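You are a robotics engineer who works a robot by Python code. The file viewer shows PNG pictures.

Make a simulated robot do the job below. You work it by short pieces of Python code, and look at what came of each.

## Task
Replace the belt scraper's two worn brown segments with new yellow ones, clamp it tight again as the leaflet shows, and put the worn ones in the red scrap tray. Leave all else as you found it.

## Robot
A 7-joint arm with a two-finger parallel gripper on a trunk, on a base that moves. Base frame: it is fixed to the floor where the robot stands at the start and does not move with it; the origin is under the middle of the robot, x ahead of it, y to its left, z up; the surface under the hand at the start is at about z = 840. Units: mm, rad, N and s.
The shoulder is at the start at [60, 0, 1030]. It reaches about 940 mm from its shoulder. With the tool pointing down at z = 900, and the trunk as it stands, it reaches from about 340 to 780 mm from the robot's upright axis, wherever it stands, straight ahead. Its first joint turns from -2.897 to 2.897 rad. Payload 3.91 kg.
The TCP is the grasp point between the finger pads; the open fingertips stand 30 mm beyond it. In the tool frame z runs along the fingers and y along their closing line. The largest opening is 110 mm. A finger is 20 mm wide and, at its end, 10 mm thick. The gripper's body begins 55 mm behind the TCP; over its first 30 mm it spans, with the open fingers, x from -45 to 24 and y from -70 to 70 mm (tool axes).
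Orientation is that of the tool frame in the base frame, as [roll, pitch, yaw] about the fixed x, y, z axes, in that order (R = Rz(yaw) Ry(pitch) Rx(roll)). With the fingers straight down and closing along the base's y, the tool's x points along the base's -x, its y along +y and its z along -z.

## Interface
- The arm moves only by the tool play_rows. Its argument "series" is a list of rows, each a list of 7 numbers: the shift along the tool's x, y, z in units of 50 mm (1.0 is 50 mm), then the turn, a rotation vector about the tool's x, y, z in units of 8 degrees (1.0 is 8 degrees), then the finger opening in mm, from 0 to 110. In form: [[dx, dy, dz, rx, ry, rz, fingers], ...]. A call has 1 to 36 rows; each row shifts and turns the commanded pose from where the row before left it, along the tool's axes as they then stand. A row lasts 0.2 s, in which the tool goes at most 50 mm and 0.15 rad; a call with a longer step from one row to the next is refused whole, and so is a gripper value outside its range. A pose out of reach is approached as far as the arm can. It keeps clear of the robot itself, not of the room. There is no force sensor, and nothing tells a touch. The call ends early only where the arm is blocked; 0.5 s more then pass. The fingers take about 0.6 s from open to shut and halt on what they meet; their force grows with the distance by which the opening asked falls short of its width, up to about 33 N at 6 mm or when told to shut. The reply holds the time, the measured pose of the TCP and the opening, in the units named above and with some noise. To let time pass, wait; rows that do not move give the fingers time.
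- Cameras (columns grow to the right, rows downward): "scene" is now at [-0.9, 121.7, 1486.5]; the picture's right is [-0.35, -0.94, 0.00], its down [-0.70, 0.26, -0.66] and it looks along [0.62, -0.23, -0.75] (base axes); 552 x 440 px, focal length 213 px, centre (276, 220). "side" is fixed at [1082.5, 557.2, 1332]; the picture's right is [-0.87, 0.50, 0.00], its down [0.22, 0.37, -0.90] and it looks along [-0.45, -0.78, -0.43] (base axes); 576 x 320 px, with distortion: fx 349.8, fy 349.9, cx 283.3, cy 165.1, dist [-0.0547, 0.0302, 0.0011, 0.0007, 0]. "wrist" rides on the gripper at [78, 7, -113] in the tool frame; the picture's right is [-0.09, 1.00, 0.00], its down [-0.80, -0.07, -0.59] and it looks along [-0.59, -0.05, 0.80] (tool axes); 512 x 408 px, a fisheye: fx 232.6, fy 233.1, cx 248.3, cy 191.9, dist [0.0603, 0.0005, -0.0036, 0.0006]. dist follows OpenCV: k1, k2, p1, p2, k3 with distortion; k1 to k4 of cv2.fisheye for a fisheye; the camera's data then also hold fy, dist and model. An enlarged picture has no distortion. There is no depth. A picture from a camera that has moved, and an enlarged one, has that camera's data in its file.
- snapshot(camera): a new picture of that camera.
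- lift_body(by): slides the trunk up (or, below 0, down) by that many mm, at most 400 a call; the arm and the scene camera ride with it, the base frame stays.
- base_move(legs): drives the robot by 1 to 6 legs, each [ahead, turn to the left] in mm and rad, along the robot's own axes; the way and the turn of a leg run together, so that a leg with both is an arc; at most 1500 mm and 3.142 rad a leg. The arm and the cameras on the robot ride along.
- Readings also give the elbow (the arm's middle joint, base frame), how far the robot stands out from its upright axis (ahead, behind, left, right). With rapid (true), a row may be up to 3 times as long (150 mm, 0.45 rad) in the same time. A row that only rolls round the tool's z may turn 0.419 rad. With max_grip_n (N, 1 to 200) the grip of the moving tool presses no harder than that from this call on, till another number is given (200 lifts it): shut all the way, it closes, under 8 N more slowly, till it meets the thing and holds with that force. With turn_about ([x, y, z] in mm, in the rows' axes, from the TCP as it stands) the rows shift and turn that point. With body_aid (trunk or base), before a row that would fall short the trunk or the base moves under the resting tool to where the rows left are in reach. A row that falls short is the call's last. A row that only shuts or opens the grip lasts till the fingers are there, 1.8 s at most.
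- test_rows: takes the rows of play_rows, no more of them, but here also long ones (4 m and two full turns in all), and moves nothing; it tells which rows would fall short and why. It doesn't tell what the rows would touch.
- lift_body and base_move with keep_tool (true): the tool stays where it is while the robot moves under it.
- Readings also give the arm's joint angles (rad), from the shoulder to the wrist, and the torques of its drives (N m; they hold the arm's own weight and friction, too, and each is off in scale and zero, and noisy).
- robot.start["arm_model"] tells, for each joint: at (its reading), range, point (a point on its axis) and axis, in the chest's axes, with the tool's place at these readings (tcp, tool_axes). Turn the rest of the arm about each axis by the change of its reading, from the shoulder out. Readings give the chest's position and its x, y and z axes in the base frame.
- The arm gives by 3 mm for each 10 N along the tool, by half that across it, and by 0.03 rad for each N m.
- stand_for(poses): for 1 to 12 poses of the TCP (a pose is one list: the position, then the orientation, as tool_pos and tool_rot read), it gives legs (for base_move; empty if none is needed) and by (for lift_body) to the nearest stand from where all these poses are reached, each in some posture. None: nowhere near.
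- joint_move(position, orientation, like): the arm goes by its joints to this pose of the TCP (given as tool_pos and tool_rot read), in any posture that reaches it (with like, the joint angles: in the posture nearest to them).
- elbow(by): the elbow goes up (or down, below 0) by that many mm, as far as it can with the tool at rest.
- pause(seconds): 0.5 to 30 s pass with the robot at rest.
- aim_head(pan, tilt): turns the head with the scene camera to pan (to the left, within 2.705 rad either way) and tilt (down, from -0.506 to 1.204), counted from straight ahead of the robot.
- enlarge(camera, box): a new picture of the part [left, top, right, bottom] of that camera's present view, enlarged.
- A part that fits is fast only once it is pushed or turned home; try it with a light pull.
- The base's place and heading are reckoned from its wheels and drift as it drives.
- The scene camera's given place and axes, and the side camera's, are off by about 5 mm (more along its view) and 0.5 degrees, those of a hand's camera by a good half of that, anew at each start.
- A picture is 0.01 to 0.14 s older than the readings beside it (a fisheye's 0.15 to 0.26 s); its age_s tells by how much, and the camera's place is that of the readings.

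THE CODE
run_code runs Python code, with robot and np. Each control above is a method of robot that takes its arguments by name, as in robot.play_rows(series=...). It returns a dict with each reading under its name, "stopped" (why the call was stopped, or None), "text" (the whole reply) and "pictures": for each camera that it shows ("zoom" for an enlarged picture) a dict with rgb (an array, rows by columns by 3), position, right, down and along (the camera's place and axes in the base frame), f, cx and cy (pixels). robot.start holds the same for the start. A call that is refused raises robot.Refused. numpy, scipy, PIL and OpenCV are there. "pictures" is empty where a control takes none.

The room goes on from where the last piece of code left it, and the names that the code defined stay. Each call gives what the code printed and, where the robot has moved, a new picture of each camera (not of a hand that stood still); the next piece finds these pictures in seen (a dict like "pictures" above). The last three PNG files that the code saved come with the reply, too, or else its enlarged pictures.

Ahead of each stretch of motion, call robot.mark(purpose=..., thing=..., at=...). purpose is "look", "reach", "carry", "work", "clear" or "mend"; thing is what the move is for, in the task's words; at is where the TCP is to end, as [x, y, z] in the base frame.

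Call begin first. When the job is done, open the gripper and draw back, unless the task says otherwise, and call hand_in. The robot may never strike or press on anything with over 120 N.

Request:
begin()

```text
The code runs in /workdir/runs/start0.
time: 0.0
tool_pos: [200.7, -359.8, 1102.2]
tool_rot: [-3.141, -0.001, -3.141]
gripper_width: 110.1
joint angles: [1.295, 0.03, 0.098, 1.943, -0.003, 1.169, -1.196]
joint torques: [-0.15, -12.74, -0.1, -5.67, 0.05, -0.02, 0.03]
elbow: [78.7, -46.5, 1410.0]
trunk travel left (down, up): [-475.0, 135.0]
robot x, y, heading: [-1.9, 1.9, -0.003]
stands out: [250.0, 250.0, 258.0, 430.0]
chest position: [0.9, 0.4, 1030.3]
chest axes: [[1.0, 0.0, 0.0], [0.0, 1.0, 0.0], [0.0, 0.0, 1.0]]
head pan, tilt: [-0.358, 0.846]
at 0 s; pictures: scene, wrist, side
```

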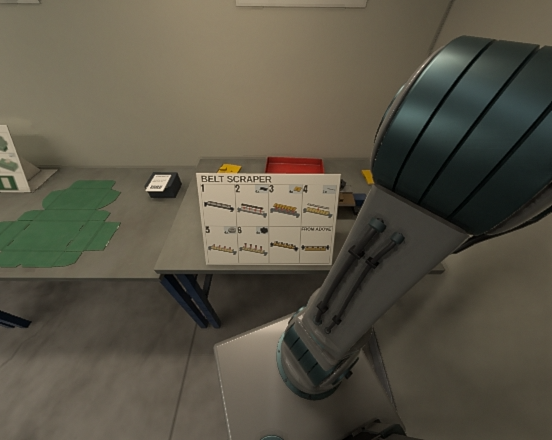

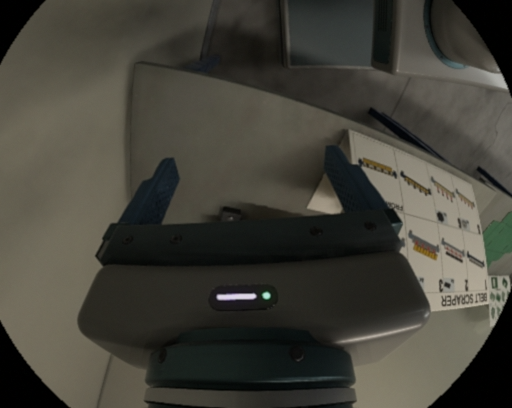

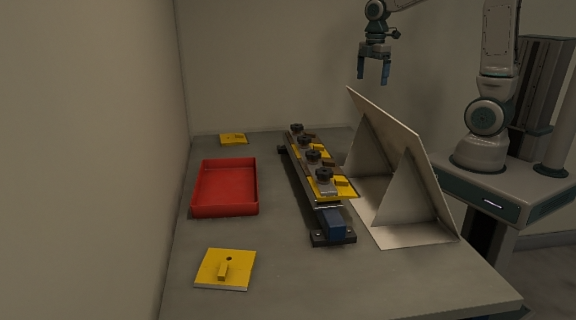

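```python
import numpy as np
from PIL import Image
print({k:v for k,v in robot.start.items() if k not in ('pictures','text')})
for k,p in robot.start['pictures'].items(): print(k,{a:b for a,b in p.items() if a!='rgb'})
r=robot.enlarge(camera='scene',box=[190,165,350,275])
print(r['text'])
r=robot.enlarge(camera='side',box=[260,110,380,255])
```

```text
{'stopped': None, 'time': 0.0, 'tool_pos': [200.7, -359.8, 1102.2], 'tool_rot': [-3.141, -0.001, -3.141], 'gripper_width': 110.1, 'joint angles': [1.295, 0.03, 0.098, 1.943, -0.003, 1.169, -1.196], 'joint torques': [-0.15, -12.74, -0.1, -5.67, 0.05, -0.02, 0.03], 'elbow': [78.7, -46.5, 1410.0], 'trunk travel left (down, up)': [-475.0, 135.0], 'robot x, y, heading': [-1.9, 1.9, -0.003], 'stands out': [250.0, 250.0, 258.0, 430.0], 'chest position': [0.9, 0.4, 1030.3], 'chest axes': [[1.0, 0.0, 0.0], [0.0, 1.0, 0.0], [0.0, 0.0, 1.0]], 'head pan, tilt': [-0.358, 0.846], 'arm_model': {'at': [1.29538, 0.03037, 0.09791, 1.94203, -0.00332, 1.16937, -1.19607], 'range': [[-2.86234, 2.86234], [-1.46608, 2.05949], [-2.56563, 2.56563], [0.03491, 2.56563], [-2.86234, 2.86234], [-2.00713, 2.00713], [-3.00197, 3.00197]], 'point': [[60.0, 0.0, -159.9], [60.0, 0.0, 0.1], [60.9, -3.3, 114.0], [76.9, -46.2, 378.7], [119.9, -156.0, 369.8], [200.1, -359.9, 276.8], [200.1, -359.9, 206.8]], 'axis': [[0.0, 0.0, -1.0], [0.9623, 0.272, 0.0], [0.0083, -0.0292, 0.9995], [0.9311, 0.3647, 0.003], [0.3368, -0.8566, -0.3908], [0.9306, 0.366, -0.0001], [-0.0002, 0.0, -1.0]], 'slides': [False, False, False, False, False, False, False], 'tcp': [200.1, -359.9, 71.8], 'tool_axes': [[-1.0, 0.0, 0.0002], [0.0, 1.0, 0.0], [-0.0002, 0.0, -1.0]]}}
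scene {'position': array([-9.0000e-01,  1.2170e+02,  1.4865e+03]), 'right': array([-0.3499, -0.9368,  0.    ]), 'down': array([-0.7017,  0.2621, -0.6625]), 'along': array([ 0.6206, -0.2318, -0.7491]), 'f': 212.6, 'cx': 276.0, 'cy': 220.0, 'age_s': 0.1}
wrist {'position': array([ 122.8, -352.8, 1214.8]), 'right': array([ 0.0879,  0.9961, -0.0012]), 'down': array([ 0.8015, -0.07  ,  0.594 ]), 'along': array([ 0.5916, -0.0532, -0.8045]), 'f': 232.6, 'cx': 248.3, 'cy': 191.9, 'fy': 233.1, 'dist': array([ 0.0603,  0.0005, -0.0036,  0.0006]), 'model': 'fisheye', 'age_s': 0.202}
side {'position': array([1082.5,  557.2, 1332. ]), 'right': array([-0.8664,  0.4993,  0.    ]), 'down': array([ 0.2152,  0.3733, -0.9024]), 'along': array([-0.4506, -0.7819, -0.4309]), 'f': 349.8, 'cx': 283.3, 'cy': 165.1, 'fy': 349.9, 'dist': array([-0.0547,  0.0302,  0.0011,  0.0007,  0.    ]), 'model': 'radial', 'age_s': 0.118}
3.45 times; it has an f, cx and cy of its own
at 0 s; pictures: 002_zoom.png, 003_zoom.png
```

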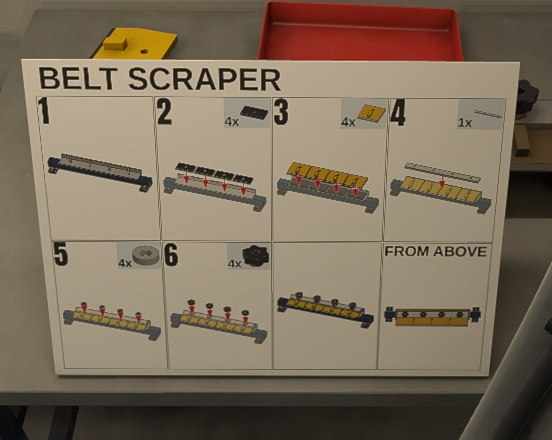

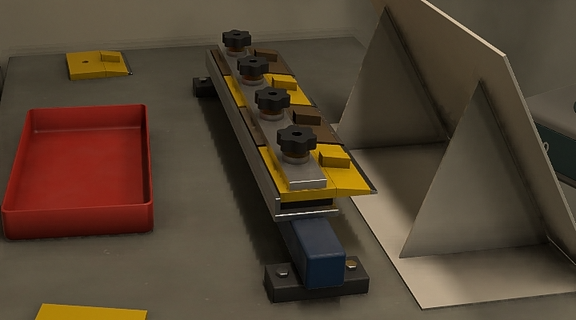

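```python
import cv2
def zoom(cam,box,name=None):
    r=robot.enlarge(camera=cam,box=box)
    p=r['pictures']['zoom']
    if name: Image.fromarray(p['rgb']).save(name)
    return p
ims=[]
for box in ([200,186,272,228],[268,186,340,228],[200,224,272,266],[268,224,340,266]):
    ims.append(zoom('scene',box)['rgb'])
print([i.shape for i in ims])
a=np.vstack([np.hstack(ims[:2]),np.hstack(ims[2:])])
Image.fromarray(a).resize((a.shape[1]*3//2,a.shape[0]*3//2),Image.LANCZOS).save('leaf.png')
p1=zoom('side',[290,150,370,215]); p2=zoom('side',[270,115,345,170])
a=np.vstack([p1['rgb'],p2['rgb']])
Image.fromarray(a).resize((a.shape[1]*2,a.shape[0]*2),Image.LANCZOS).save('scr.png')
```

```text
[(440, 552, 3), (440, 552, 3), (440, 552, 3), (440, 552, 3)]
at 0 s; pictures: leaf.png, scr.png
```

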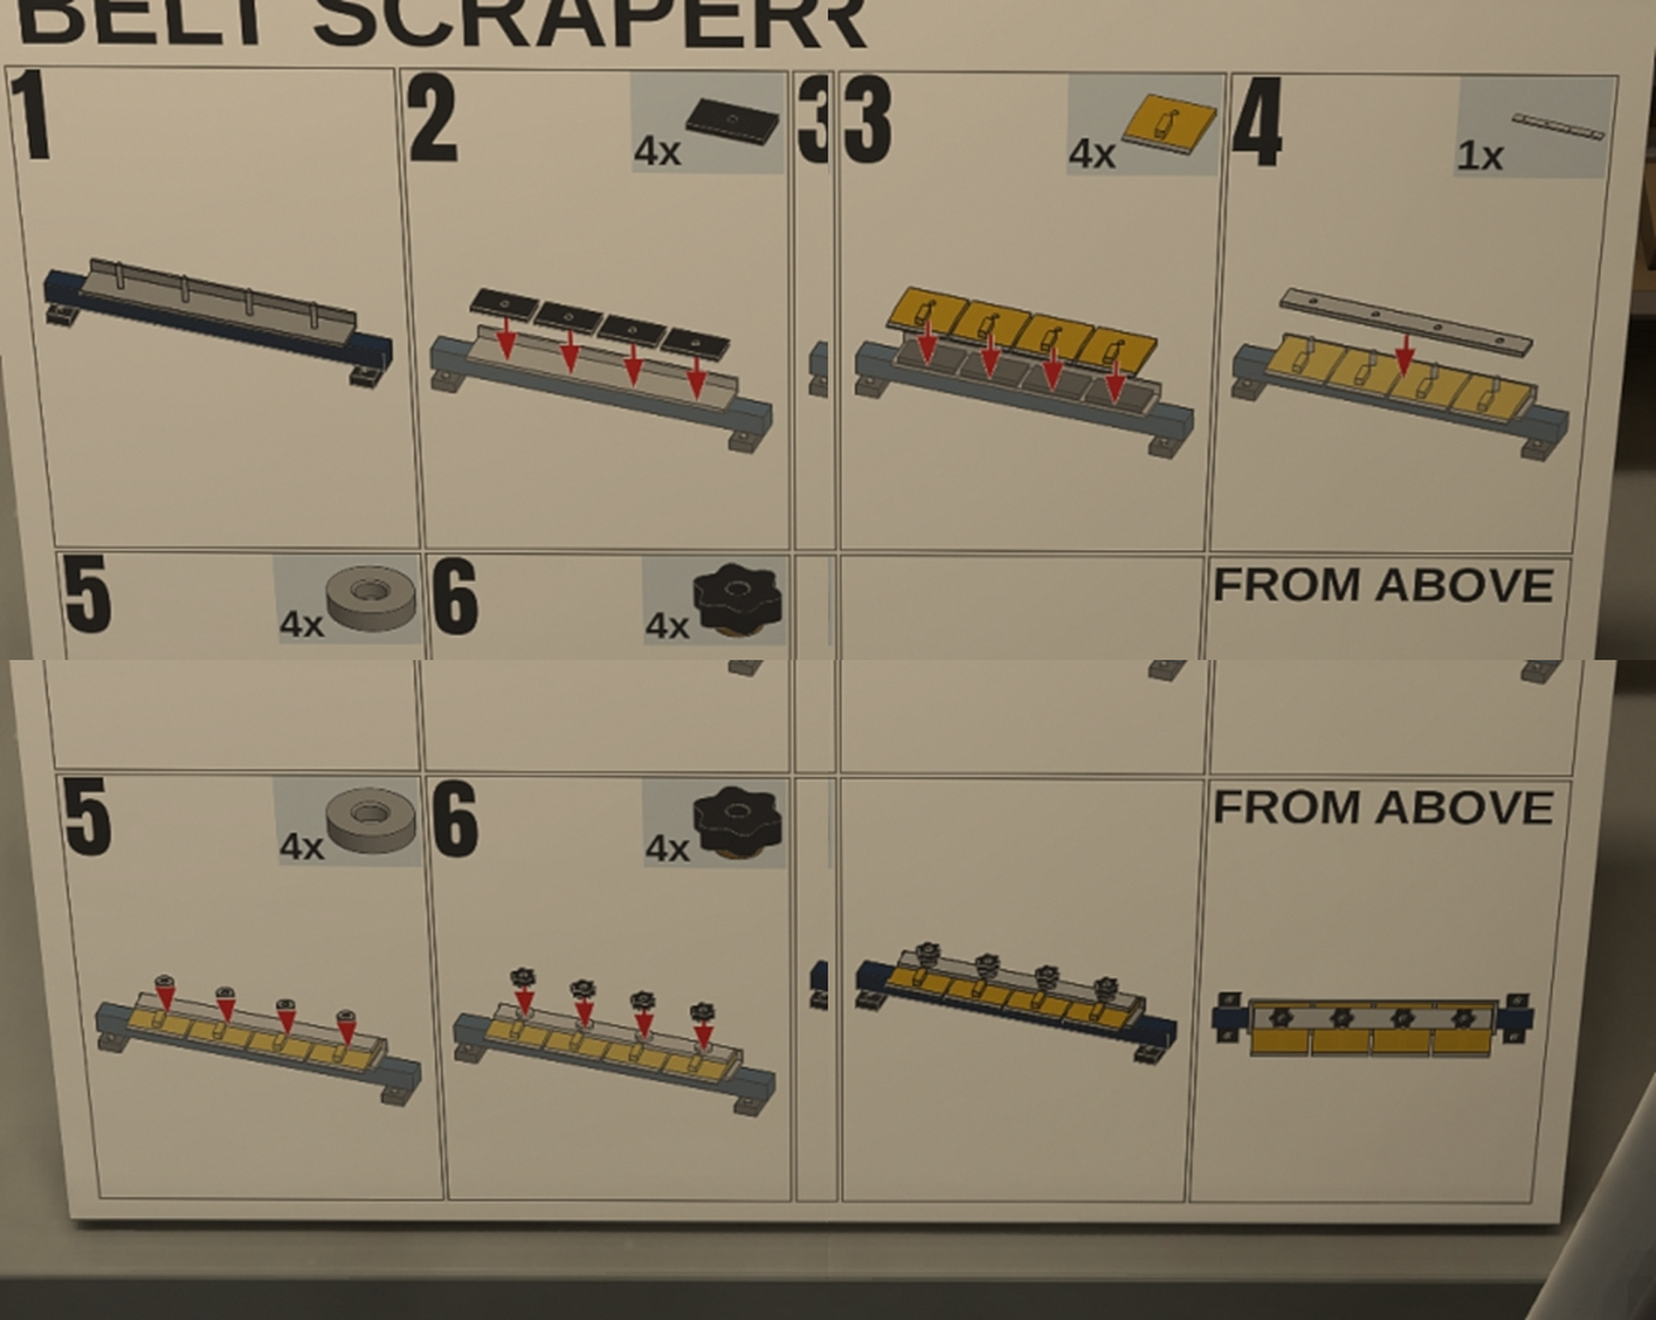

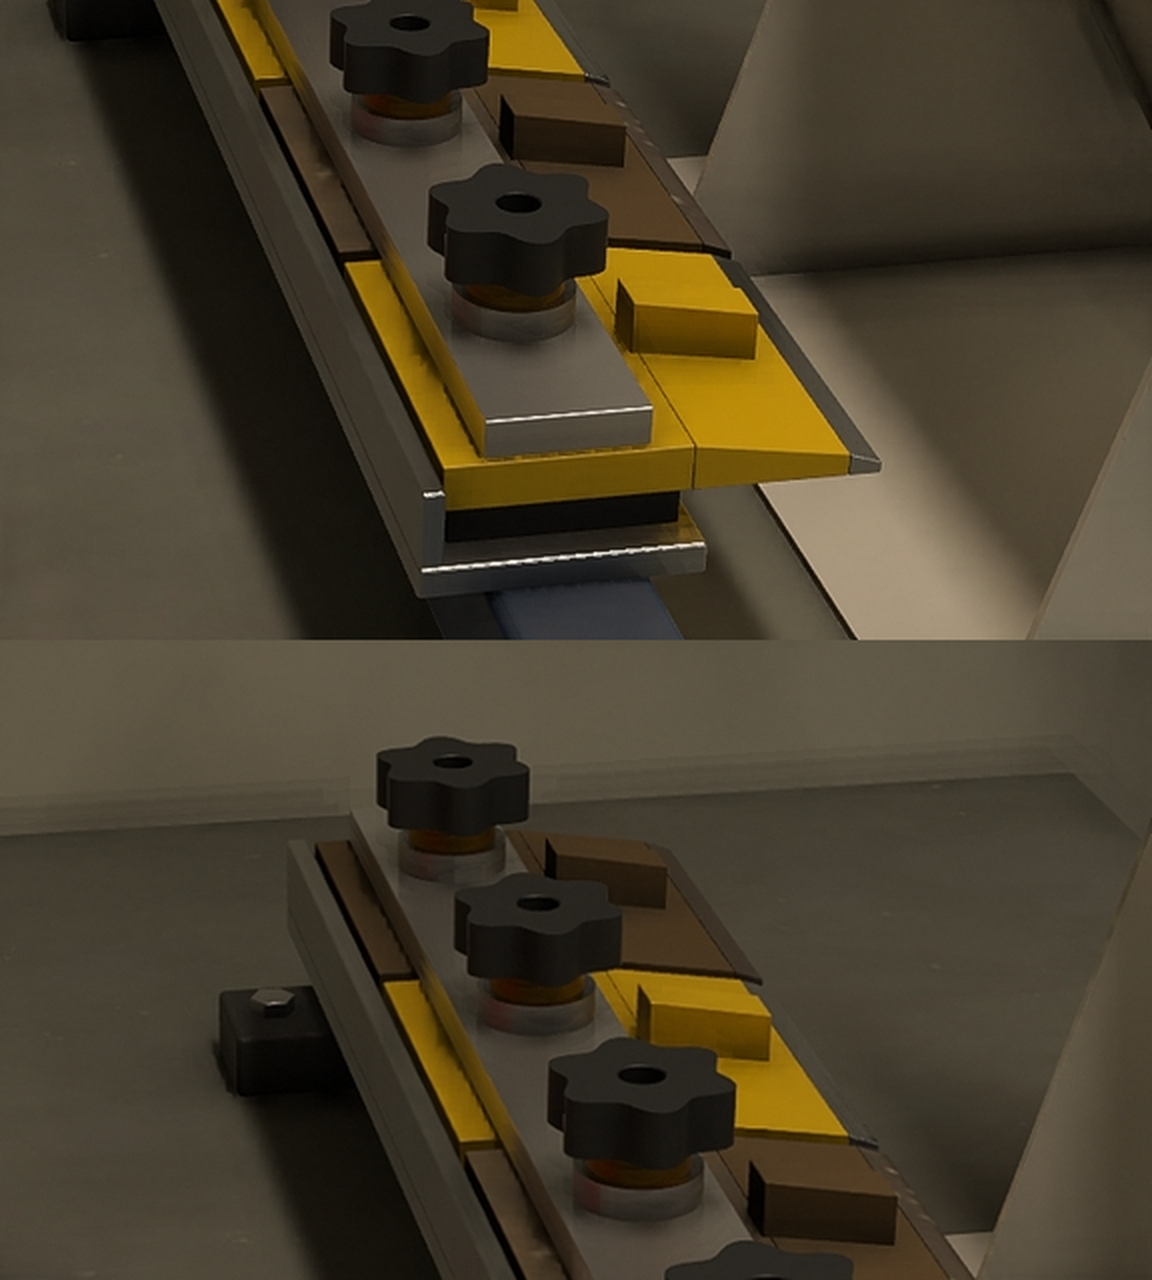

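```python
def ray(p,u,v):
    fx=p['f'];fy=p.get('fy',fx)
    m=p.get('model')
    if m=='fisheye':
        K=np.array([[fx,0,p['cx']],[0,fy,p['cy']],[0,0,1.]])
        xy=np.array([(u-p['cx'])/fx,(v-p['cy'])/fy]); td=np.linalg.norm(xy);k=p['dist'];t=td
        for _ in range(20):
            t=td/(1+k[0]*t**2+k[1]*t**4+k[2]*t**6+k[3]*t**8)
        s=np.sin(t)/max(td,1e-9)
        d=p['right']*xy[0]*s+p['down']*xy[1]*s+p['along']*np.cos(t)
        return d/np.linalg.norm(d)
    elif m=='radial':
        K=np.array([[fx,0,p['cx']],[0,fy,p['cy']],[0,0,1.]])
        x,y=cv2.undistortPoints(np.array([[[u,v]]],float),K,np.array(p['dist']))[0,0]
    else:
        x=(u-p['cx'])/fx;y=(v-p['cy'])/fy
    d=p['right']*x+p['down']*y+p['along']
    return d/np.linalg.norm(d)
def hit(p,u,v,z):
    d=ray(p,u,v);o=np.array(p['position']);return o+d*(z-o[2])/d[2]
def proj(p,P):
    P=np.atleast_2d(np.array(P,float))-p['position']
    x=P@p['right'];y=P@p['down'];z=P@p['along']
    fx=p['f'];fy=p.get('fy',fx);m=p.get('model')
    if m=='fisheye':
        r=np.hypot(x,y);t=np.arctan2(r,z);k=p['dist']
        td=t*(1+k[0]*t**2+k[1]*t**4+k[2]*t**6+k[3]*t**8);a=x/r*td;b=y/r*td
    else:
        a=x/z;b=y/z
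        if m=='radial':
            k1,k2,p1,p2,k3=p['dist'];r2=a*a+b*b;s=1+k1*r2+k2*r2**2+k3*r2**3
            a,b=a*s+2*p1*a*b+p2*(r2+2*a*a),b*s+p1*(r2+2*b*b)+2*p2*a*b
    return np.c_[fx*a+p['cx'],fy*b+p['cy']]
def tri(obs):
    A=np.zeros((3,3));b=np.zeros(3)
    for p,u,v in obs:
        d=ray(p,u,v);M=np.eye(3)-np.outer(d,d);A+=M;b+=M@p['position']
    X=np.linalg.solve(A,b)
    res=[np.linalg.norm((np.eye(3)-np.outer(ray(p,u,v),ray(p,u,v)))@(X-p['position'])) for p,u,v in obs]
    return X,np.round(res,2)
np.set_printoptions(precision=2,suppress=True,linewidth=160)
S0=robot.start['pictures']
sd=S0['side'];sc=S0['scene']
for n,(u,v) in dict(tray_nl=(191,218),tray_nr=(258,215),Yn_a=(194,288),Yn_b=(248,291),Yn_c=(256,251),Yn_d=(208,249),Yf_a=(221,146),Yf_b=(248,144),foot_a=(312,247),foot_b=(357,243),leaf_a=(381,249),leaf_b=(460,239),table_fl=(190,136),table_nr=(523,300),farfoot=(279,153)).items():
    print(n,hit(sd,u,v,840))
for n,(u,v) in dict(t_nl=(155,269),t_nr=(443,269),t_fl=(200,158),leaf_l=(205,264),leaf_r=(332,265),Y=(229,169),Y2=(368,177)).items():
    print(n,hit(sc,u,v,840))
print('leaf top L',tri([(sd,417,135),(sc,195,174)]))
print('leaf top R',tri([(sd,347,87),(sc,341,174)]))
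print('tray far L',tri([(sd,191,206),(sc,268,157)]))
print('tray far R',tri([(sd,203,159),(sc,322,158)]))
def big(p,s=2,name='a.png'):
    a=p['rgb'];Image.fromarray(a).resize((int(a.shape[1]*s),int(a.shape[0]*s)),Image.LANCZOS).save(name)
big(sd,3,'a.png')
z1=zoom('scene',[325,160,385,225]);big(z1,2,'b.png')
z2=zoom('wrist',[180,160,340,260]);big(z2,2,'c.png')
```

```text
tray_nl [ 919.51 -185.82  840.  ]
tray_nr [ 768.58 -115.05  840.  ]
Yn_a [983.47  46.96 840.  ]
Yn_b [897.66 104.2  840.  ]
Yn_c [834.07   7.9  840.  ]
Yn_d [922.21 -49.96 840.  ]
Yf_a [ 685.66 -592.5   840.  ]
Yf_b [ 590.96 -560.2   840.  ]
foot_a [721.63  57.05 840.  ]
foot_b [626.89  96.05 840.  ]
leaf_a [595.33 138.64 840.  ]
leaf_b [413.69 204.72 840.  ]
table_fl [ 755.29 -753.65  840.  ]
table_nr [473.76 378.09 840.  ]
farfoot [ 531.78 -428.74  840.  ]
t_nl [470.83 381.06 840.  ]
t_nr [ 131.03 -528.72  840.  ]
t_fl [1104.3   152.69  840.  ]
leaf_l [431.14 220.4  840.  ]
leaf_r [ 275.28 -185.86  840.  ]
Y [948.06  25.77 840.  ]
Y2 [ 641.4  -603.73  840.  ]
leaf top L (array([ 570.28,  162.89, 1106.3 ]), array([2.41, 2.41]))
leaf top R (array([ 413.69, -235.24, 1103.3 ]), array([5.33, 5.33]))
tray far L (array([ 918.25, -176.99,  881.17]), array([1.72, 1.72]))
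tray far R (array([ 806.42, -427.6 ,  883.64]), array([3.89, 3.89]))
at 0 s; pictures: a.png, b.png, c.png
```

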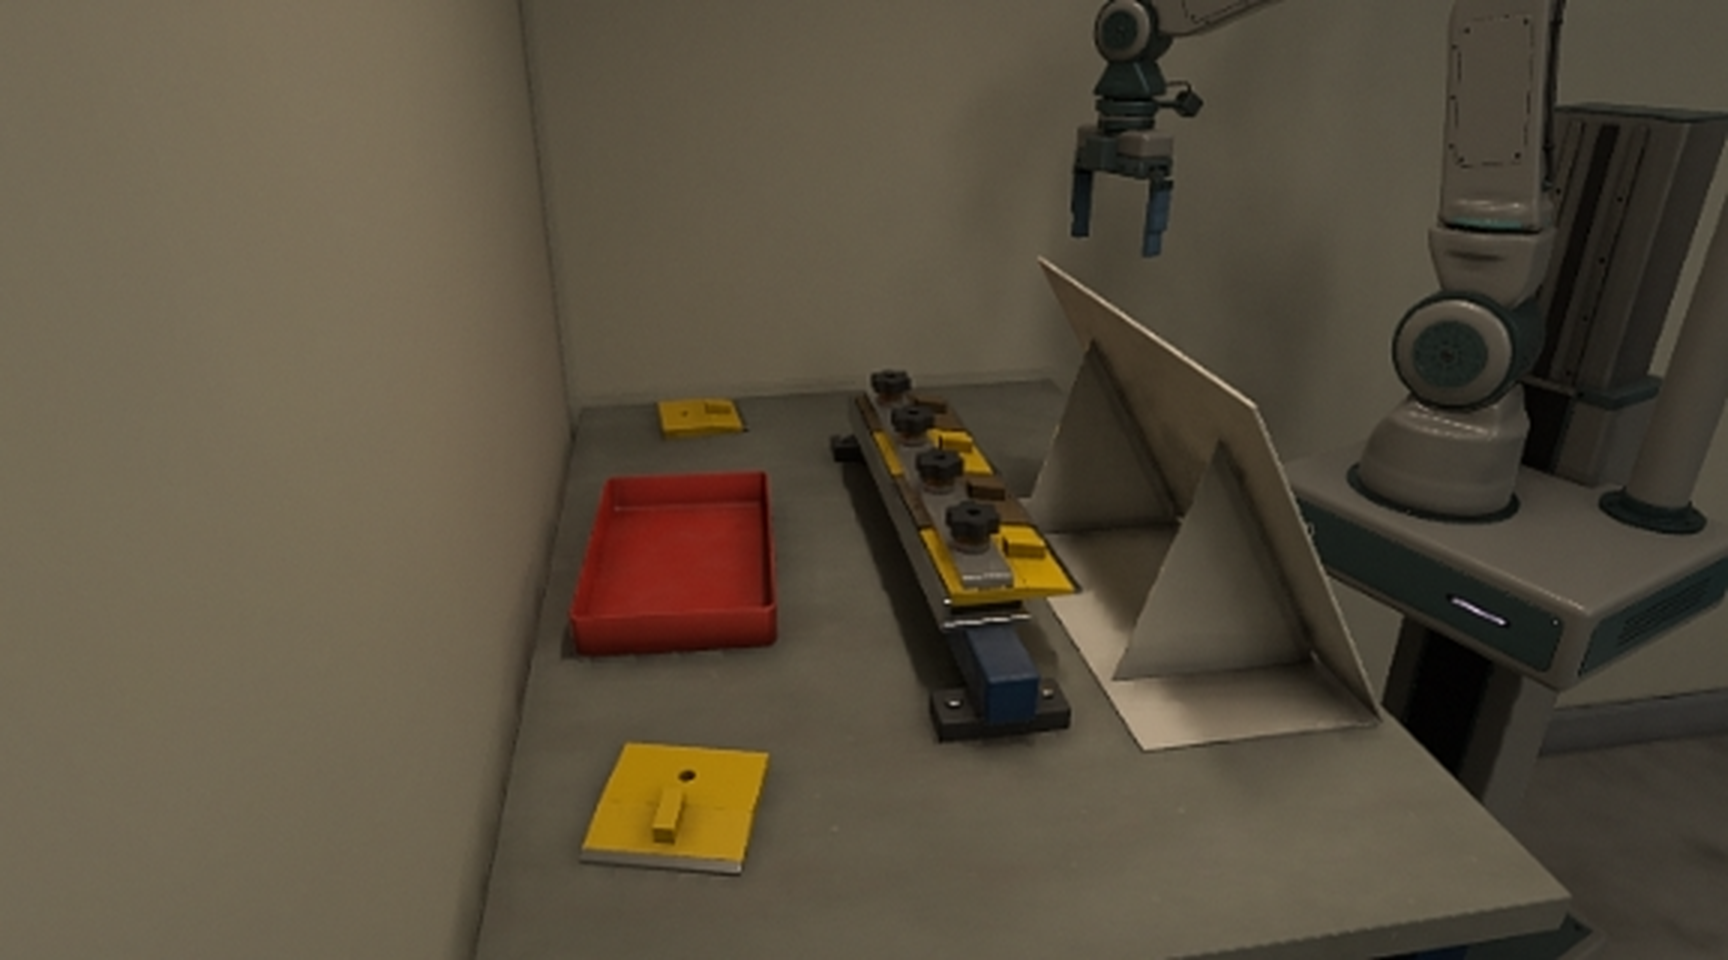

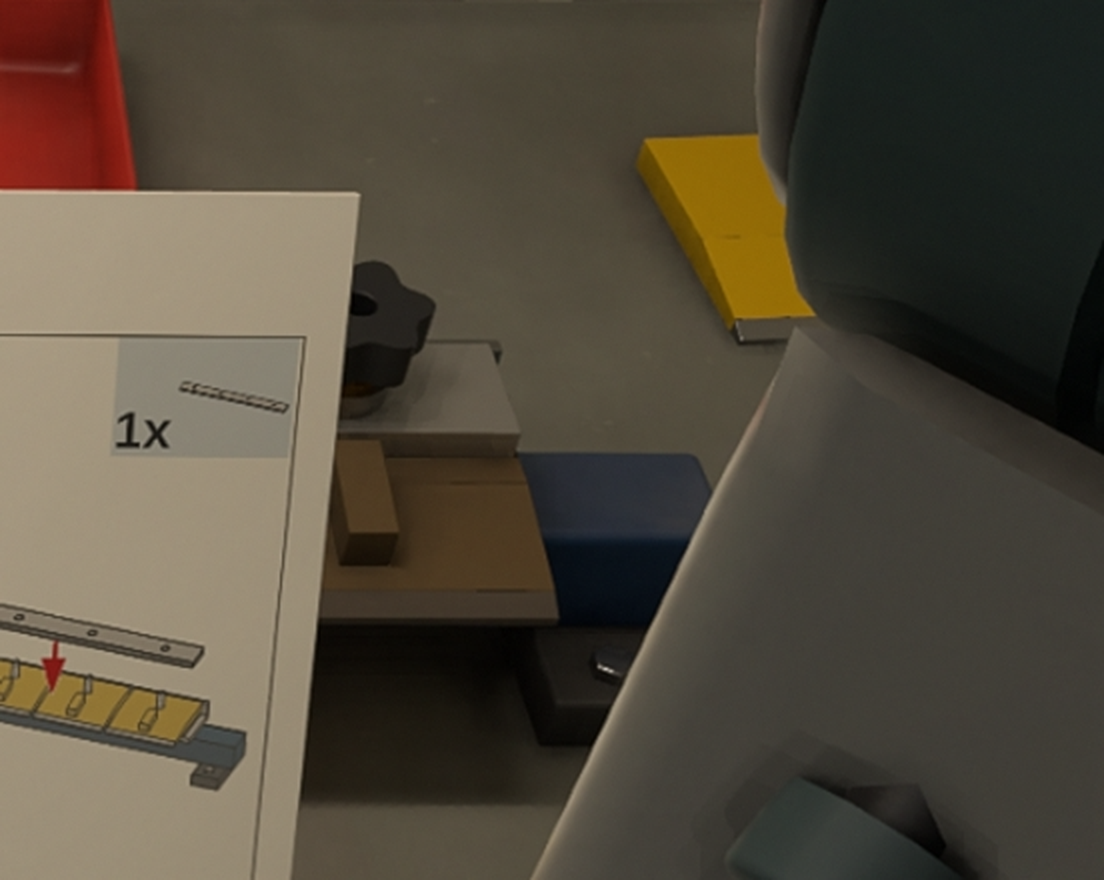

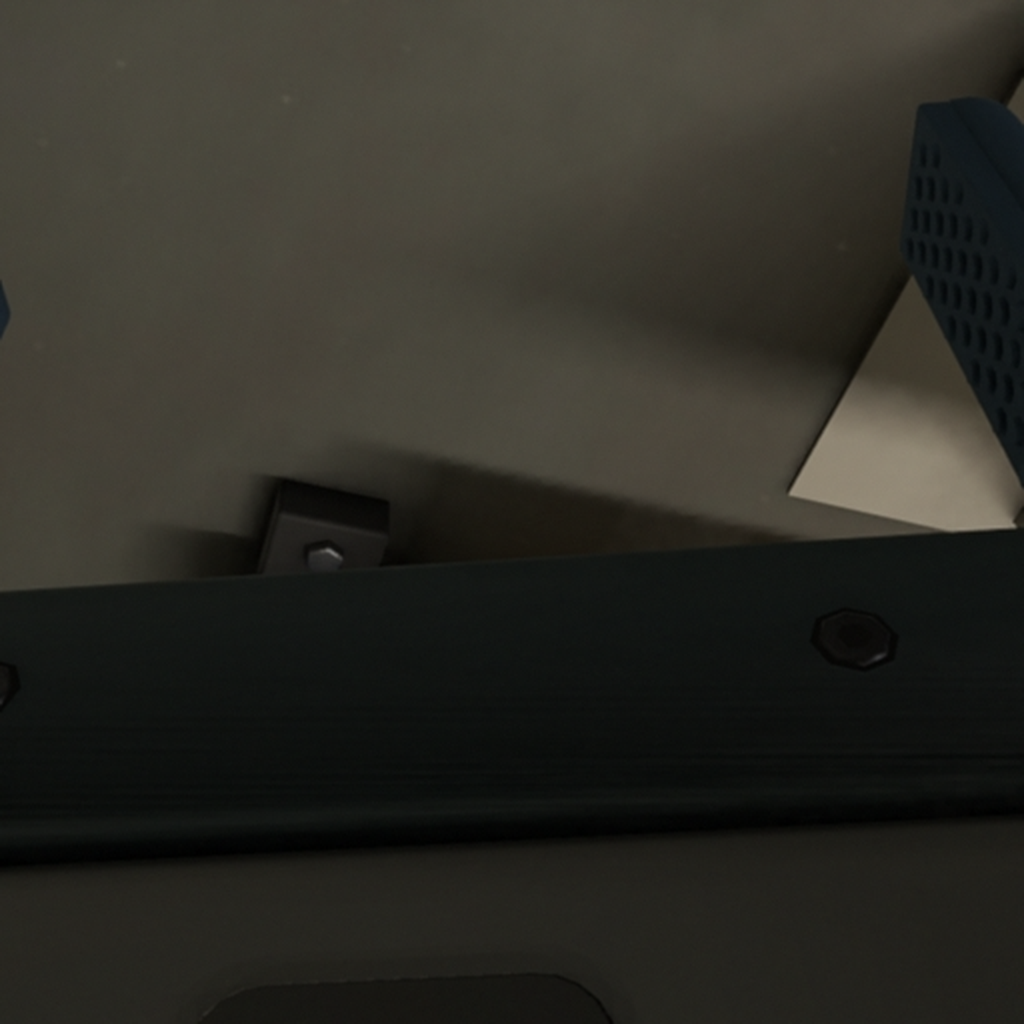

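```python
print('platform FL',tri([(sd,1600/3,610/3),(sc,215,345)]))
for n,(u,v) in dict(a=(215,345),b=(372,303),c=(232,439),d=(400,425)).items(): print(n,hit(sc,u,v,790))
z1=zoom('side',[420,60,576,320]);big(z1,3,'a.png')
z2=zoom('scene',[130,240,450,440]);big(z2,2,'b.png')
big(S0['wrist'],2.5,'c.png')
h=-0.358
U=np.array([np.cos(h),np.sin(h),0]);V=np.array([-np.sin(h),np.cos(h),0])
for P in ([910,30,870],[640,-580,870],[800,-280,900],[640,-20,970]):
    print(P,robot.stand_for(poses=[P+[np.pi,0,h]])['text'])
print(robot.stand_for(poses=[P+[np.pi,0,h] for P in ([910,30,870],[640,-580,870],[800,-280,900],[640,-20,970])])['text'])
```

```text
platform FL (array([164.9 , 227.59, 870.9 ]), array([2.74, 2.74]))
a [187.76 238.59 790.  ]
b [ 129.49 -260.15  790.  ]
c [-15.4  234.61 790.  ]
d [-131.42 -141.99  790.  ]
[910, 30, 870] legs: [[300.0, 0.0]]
by: -200.0
[640, -580, 870] legs: [[0.0, -0.785], [318.2, 0.0], [0.0, 0.785]]
by: -200.0
[800, -280, 900] legs: [[0.0, -0.244], [309.2, 0.0], [0.0, 0.244]]
by: -200.0
[640, -20, 970] legs: []
by: 100.0
legs: [[0.0, -0.464], [335.4, 0.0], [0.0, 0.464]]
by: -200.0
at 0 s; pictures: scene, wrist, side, a.png, b.png, c.png
```

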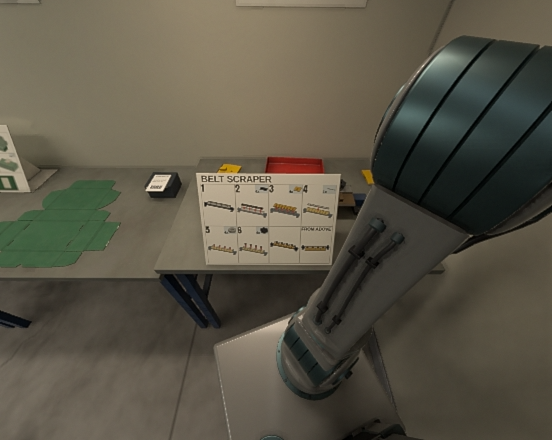

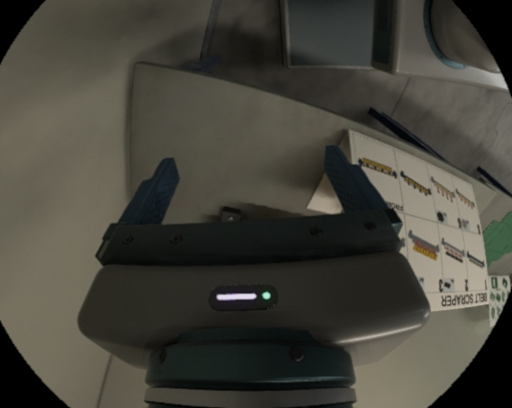

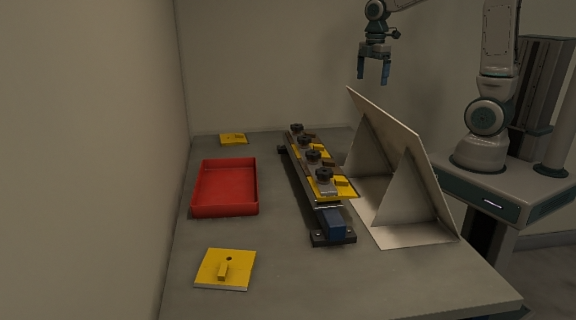

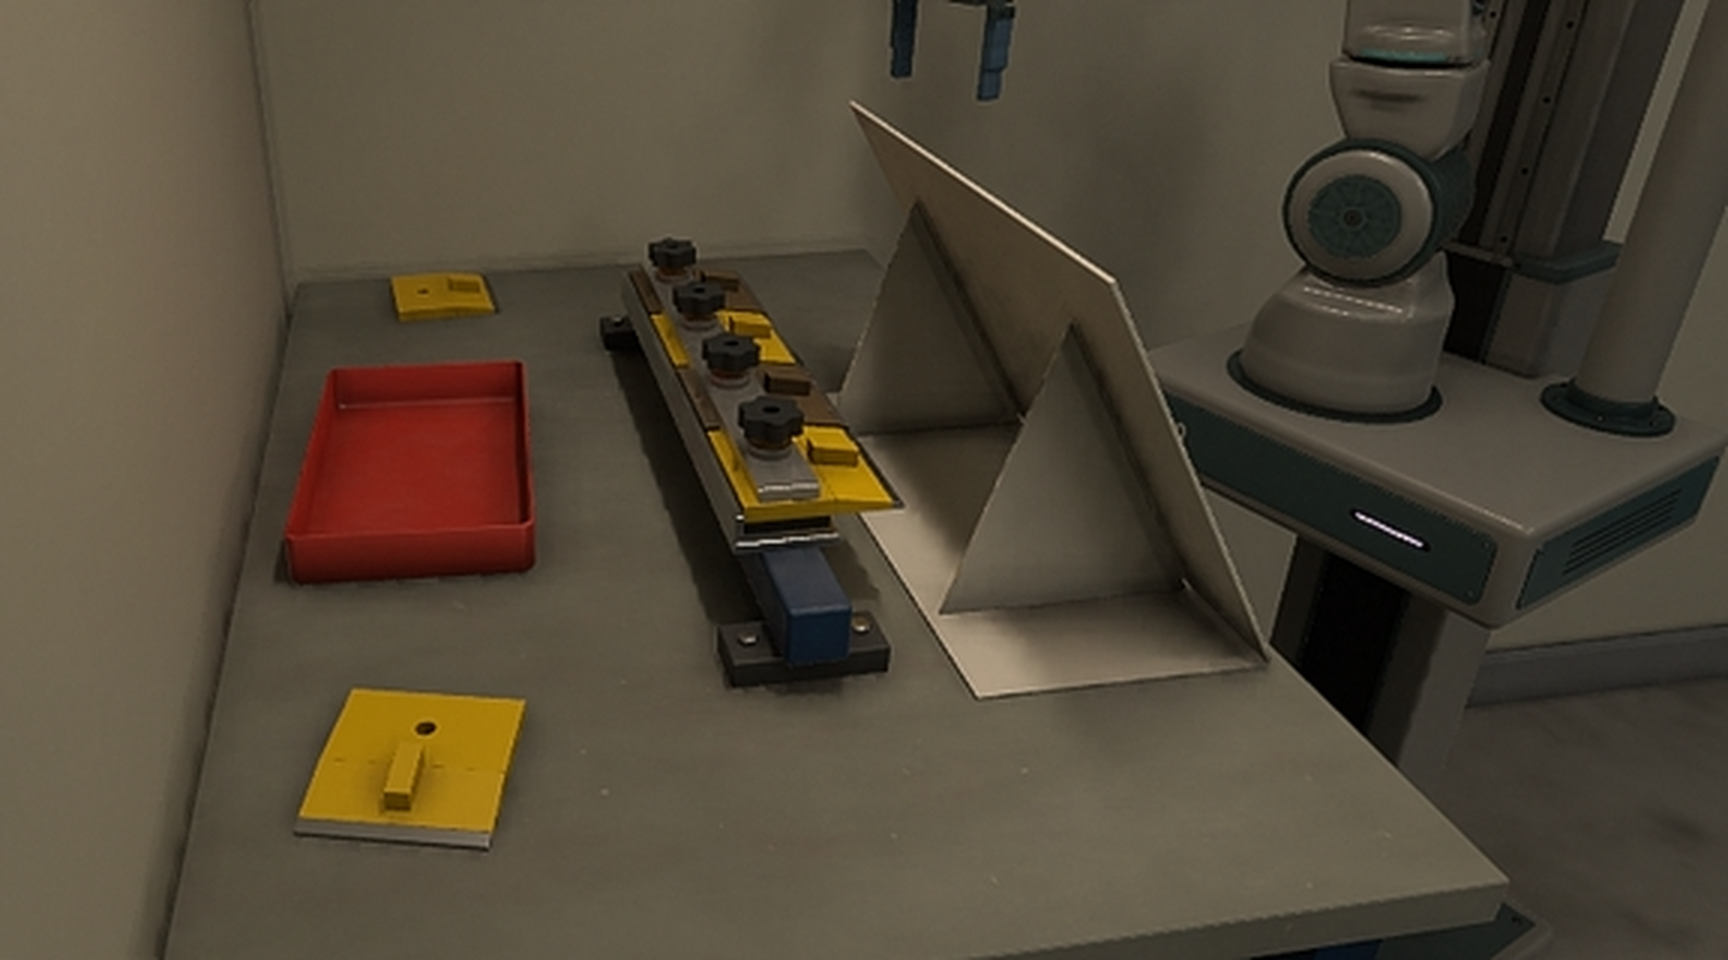

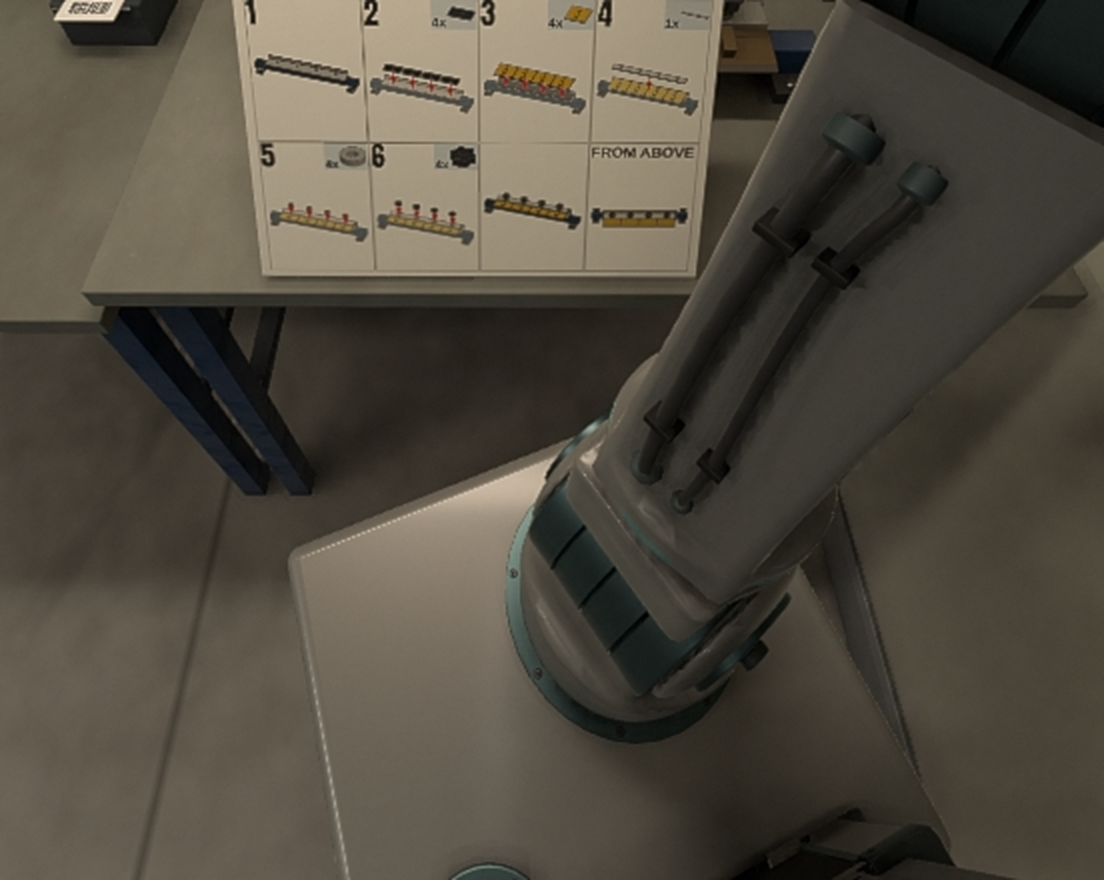

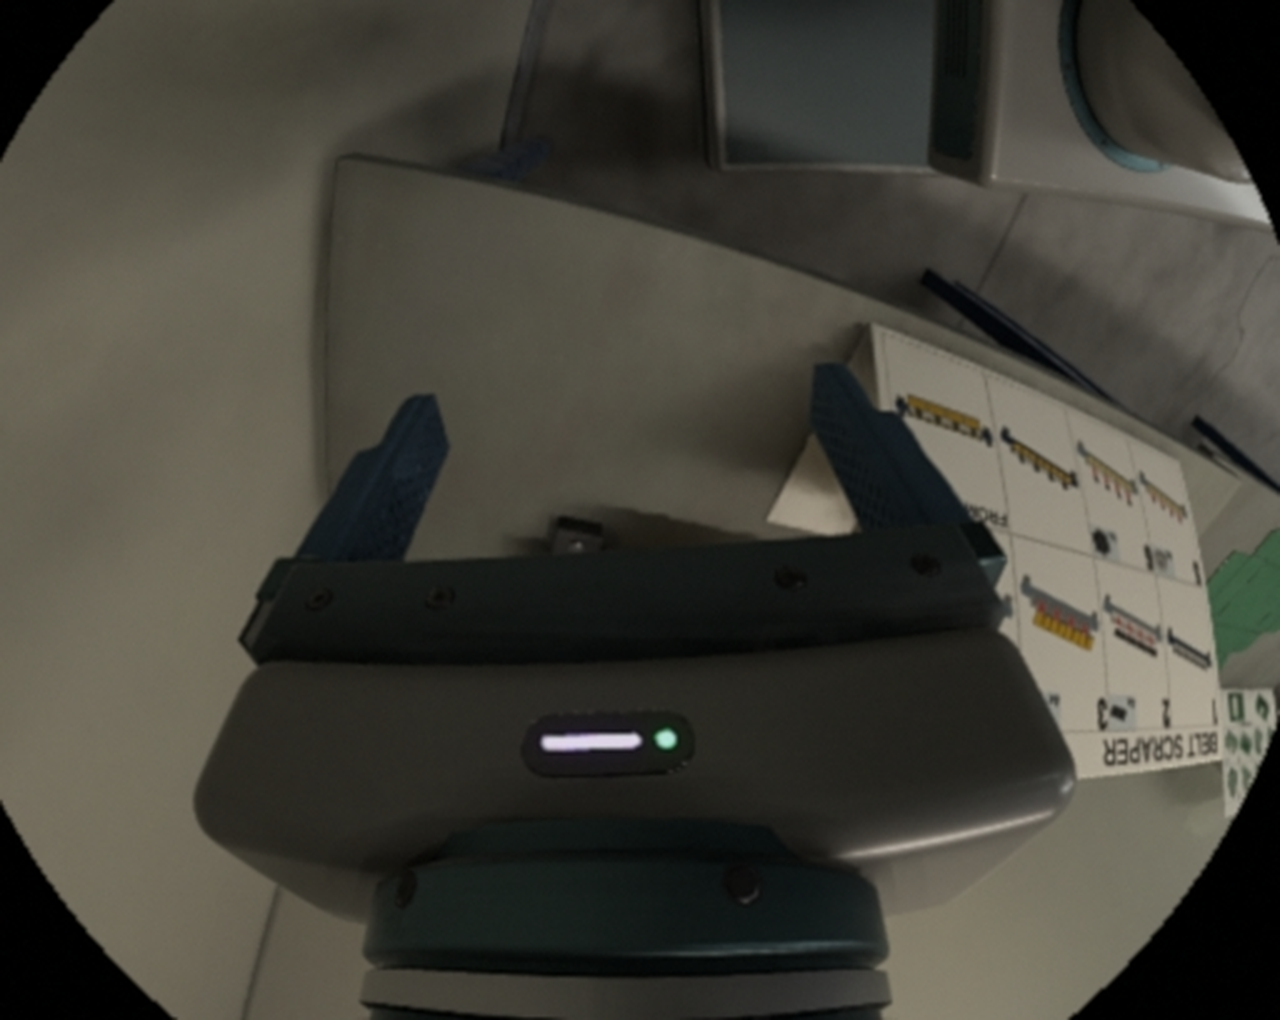

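```python
import time
def uv(P): P=np.array(P,float);return np.array([P@U,P@V,P[2]])
def xy(q): return q[0]*U+q[1]*V+np.array([0,0,q[2]])
# column
d1=ray(z1,1290/3,560/3);d2=ray(z1,1420/3,640/3);d3=ray(z1,1480/3,660/3)
from scipy.optimize import least_squares,fsolve
o=sd['position']
f=lambda q:[(q[0]-o[0])*d1[1]-(-q[1]-o[1])*d1[0],(q[0]-o[0])*d2[1]-(q[1]-o[1])*d2[0]]
print('column front,halfw',fsolve(f,[50,50]))
d=ray(z1,1497/3,625/3);t=(165-o[0])/d[0];print('platform bottom',o+t*d)
d=ray(z1,1530/3,530/3);t=(165-o[0])/d[0];print('platform top',o+t*d)
wr=S0['wrist']
for a in [(340,157),(600,208),(860,300),(330,500),(872,325),(770,521)]: print('wrist',a,uv(hit(wr,a[0]/2.5,a[1]/2.5,840)))
for a in [(85,292),(1085,294),(265,275),(697,277)]: print('scene',a,uv(hit(z2,a[0]/2,a[1]/2,840)))
za=zoom('side',[290,150,370,215]); zb=zoom('side',[270,115,345,170]); zc=zoom('scene',[325,160,385,225])
X,r=tri([(zb,452/2,(762-640)/2),(zc,360/2,303/2)]);print('knob4 top',uv(X),r)
for z in (X[2],X[2]-5):
  print([uv(hit(p,a/2,b/2,z)) for p,a,b in [(za,518,202),(za,410,22),(zb,642,1075-640),(zb,538,904-640),(zb,452,122)]])
for a in [(731,686),(888,670),(605,350)]: print('foot',uv(hit(z1,a[0]/3,a[1]/3,840)))
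for a in [(293,583),(533,570)]: print('tray',uv(hit(z1,a[0]/3,a[1]/3,840)))
for a in [(287,537),(535,522),(523,362),(328,370)]: print('tray top',uv(hit(z1,a[0]/3,a[1]/3,880)))
for a in [(352,689),(526,700),(426,728)]: print('Yn',uv(hit(z1,a[0]/3,a[1]/3,852)))
for a in [(295,832),(488,846)]: print('Yn tip',uv(hit(z1,a[0]/3,a[1]/3,843)))
for a in [(390,277),(398,312),(423,291)]: print('Yf',uv(hit(z1,a[0]/3,a[1]/3,852)))
for a in [(481,276),(496,311)]: print('Yf tip',uv(hit(z1,a[0]/3,a[1]/3,843)))
zh=zoom('side',[345,0,415,95]);big(zh,3,'a.png')
```

```text
column front,halfw [-99.7   71.34]
platform bottom [165.   224.43 787.8 ]
platform top [165.   223.59 867.32]
wrist (340, 157) [ 307.52 -454.38  840.  ]
wrist (600, 208) [ 306.22 -282.61  840.  ]
wrist (860, 300) [312.07 -95.44 840.  ]
wrist (330, 500) [ 595.82 -456.27  840.  ]
wrist (872, 325) [325.97 -78.2  840.  ]
wrist (770, 521) [513.55 -78.21 840.  ]
scene (85, 292) [305.38 522.15 840.  ]
scene (1085, 294) [ 303.75 -452.1   840.  ]
scene (265, 275) [324.14 350.62 840.  ]
scene (697, 277) [322.14 -77.64 840.  ]
knob4 top [ 604.05 -133.82  969.36] [2.22 2.22]
[array([604.67, 196.65, 969.36]), array([604.12,  87.91, 969.36]), array([604.44,  88.9 , 969.36]), array([604.28, -19.21, 969.36]), array([ 604.02, -128.01,  969.36])]
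[array([601.72, 186.93, 964.36]), array([601.17,  76.7 , 964.36]), array([601.49,  77.7 , 964.36]), array([601.32, -31.9 , 964.36]), array([ 601.06, -142.2 ,  964.36])]
foot [653.35 307.12 840.  ]
foot [554.07 308.06 840.  ]
foot [ 652.05 -205.38  840.  ]
tray [922.76 151.12 840.  ]
tray [759.09 162.23 840.  ]
tray top [921.94 156.15 880.  ]
tray top [756.7  164.32 880.  ]
tray top [ 739.94 -101.48  880.  ]
tray top [ 906.65 -112.28  880.  ]
Yn [878.41 287.63 852.  ]
Yn [778.19 314.37 852.  ]
Yn [836.24 329.28 852.  ]
Yn tip [905.59 388.29 843.  ]
Yn tip [807.56 414.31 843.  ]
Yf [ 856.36 -411.    852.  ]
Yf [ 848.36 -307.2   852.  ]
Yf [ 822.03 -362.6   852.  ]
Yf tip [ 757.67 -422.28  843.  ]
Yf tip [ 749.01 -316.03  843.  ]
at 0 s; pictures: a.png
```

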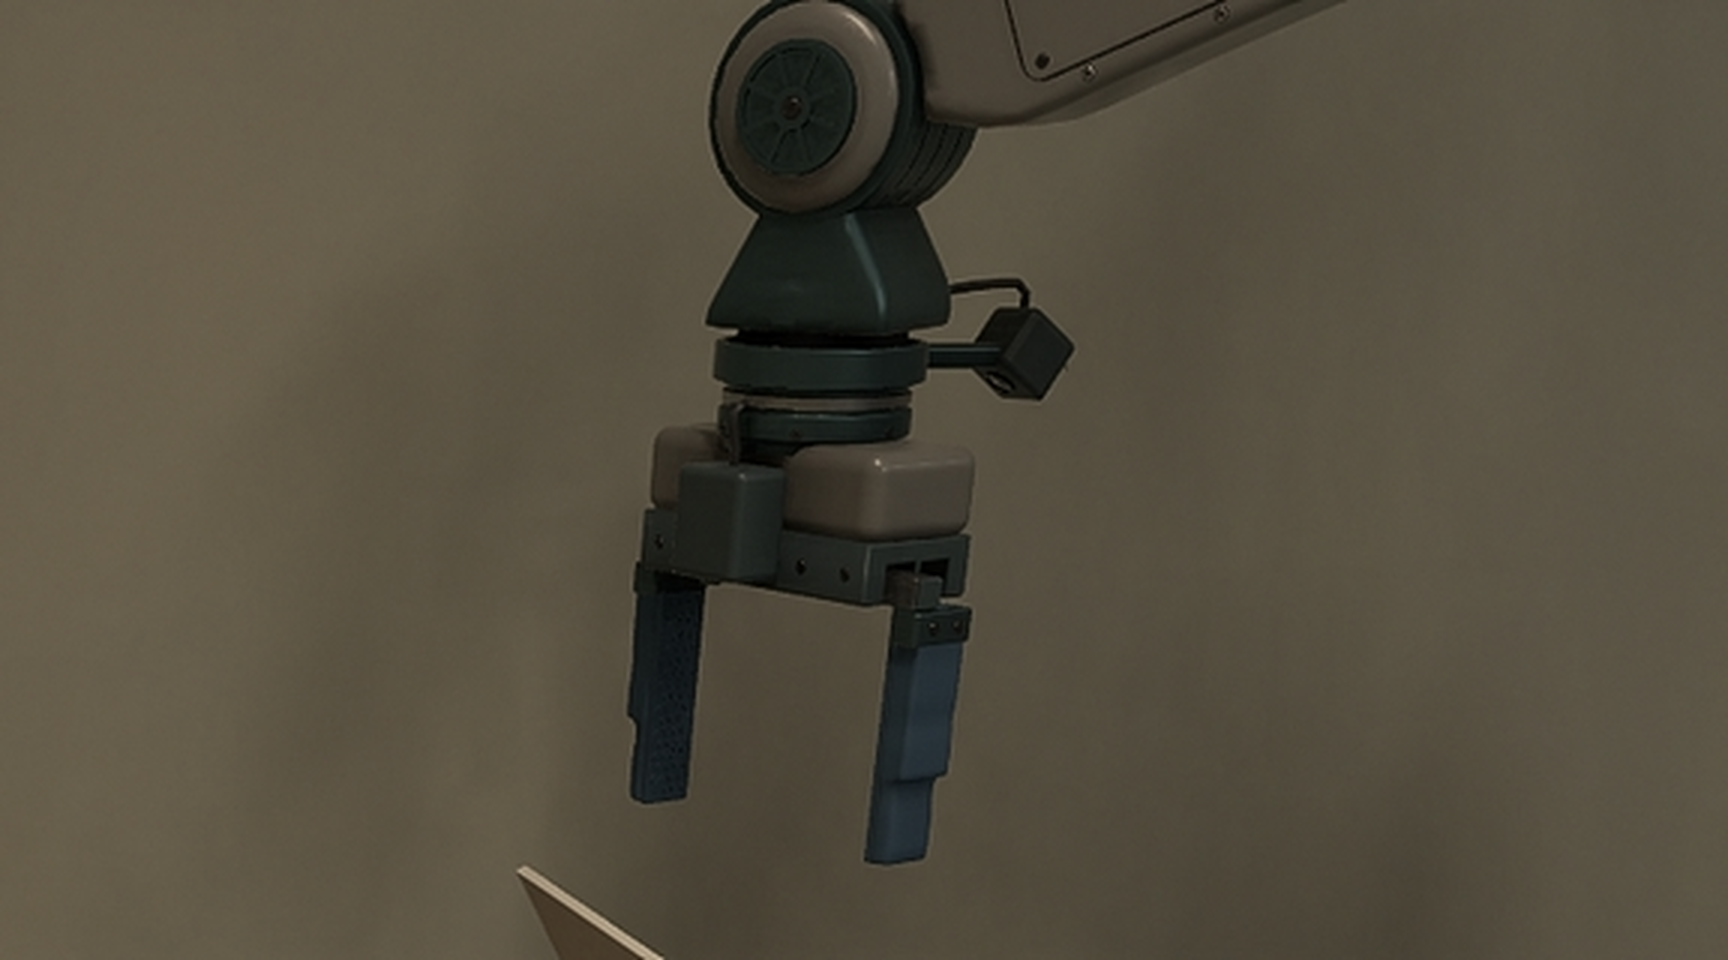

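```python
robot.mark(purpose='reach',thing='first clamp knob of the belt scraper',at=list(xy([604,197,985])))
r=robot.lift_body(by=135);print(r['text'])
r=robot.base_move(legs=[[79,0],[98,-0.358]]);print(r['text'])
last=r
```

```text
time: 2.1
tool_pos: [199.5, -359.9, 1235.9]
tool_rot: [3.141, -0.001, -3.141]
gripper_width: 110.1
joint angles: [1.278, 0.03, 0.08, 1.941, -0.003, 1.173, -1.197]
joint torques: [0.25, -13.52, 0.01, -5.58, 0.07, -0.06, 0.1]
elbow: [75.1, -46.4, 1542.1]
trunk travel left (down, up): [-610.0, 0.0]
robot x, y, heading: [-1.9, 1.9, -0.003]
stands out: [250.0, 250.0, 258.0, 430.0]
chest position: [0.3, 0.7, 1163.9]
chest axes: [[1.0, 0.0, 0.0], [0.0, 1.0, 0.0], [0.0, 0.0, 1.0]]
head pan, tilt: [-0.358, 0.846]
time: 4.6
tool_pos: [234.9, -424.9, 1236.3]
tool_rot: [3.142, 0.001, 2.782]
gripper_width: 110.1
joint angles: [1.278, 0.028, 0.08, 1.941, -0.002, 1.173, -1.197]
joint torques: [0.19, -12.97, -0.3, -5.22, 0.04, -0.02, 0.08]
elbow: [227.6, -88.9, 1544.0]
trunk travel left (down, up): [-609.0, 1.0]
robot x, y, heading: [172.7, -16.4, -0.359]
stands out: [251.0, 253.0, 258.0, 429.0]
chest position: [173.0, -18.3, 1163.2]
chest axes: [[0.9363, -0.3512, -0.0002], [0.3512, 0.9363, 0.0], [0.0002, -0.0001, 1.0]]
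head pan, tilt: [-0.358, 0.846]
at 5 s; pictures: scene, wrist, side
```

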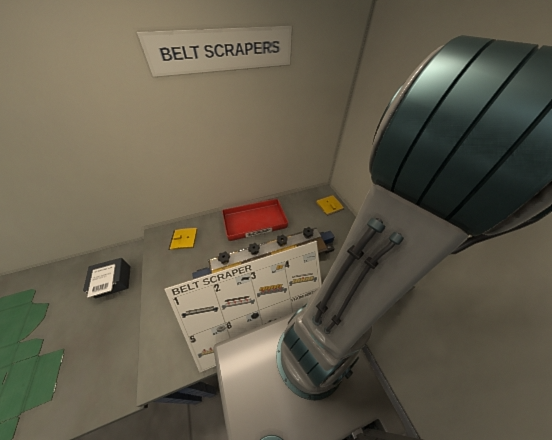

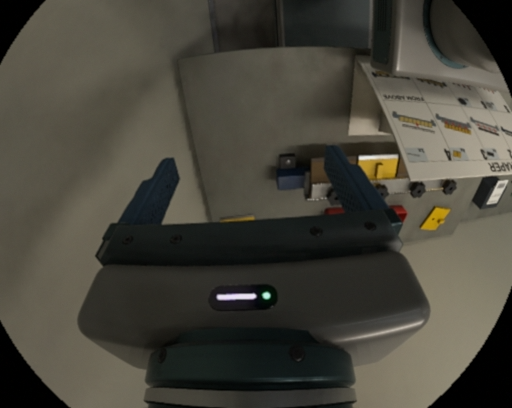

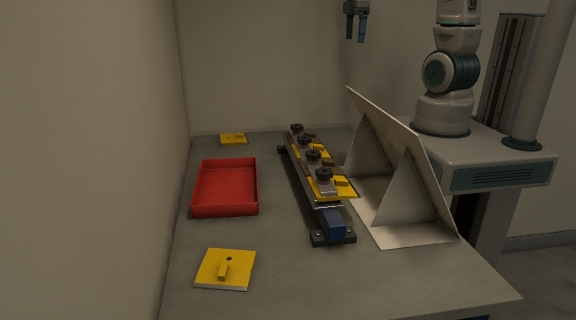

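```python
S1=dict(seen)
c1=zoom('scene',[205,215,335,280]);big(c1,3,'a.png')
w1=zoom('wrist',[345,140,475,215]);big(w1,3,'b.png')
c2=zoom('scene',[160,215,210,260]);c3=zoom('scene',[305,185,355,225]);c4=zoom('scene',[215,190,295,245])
Image.fromarray(np.hstack([c2['rgb'],c3['rgb'],c4['rgb']])).save('c.png')
```

```text
at 5 s; pictures: a.png, b.png, c.png
```

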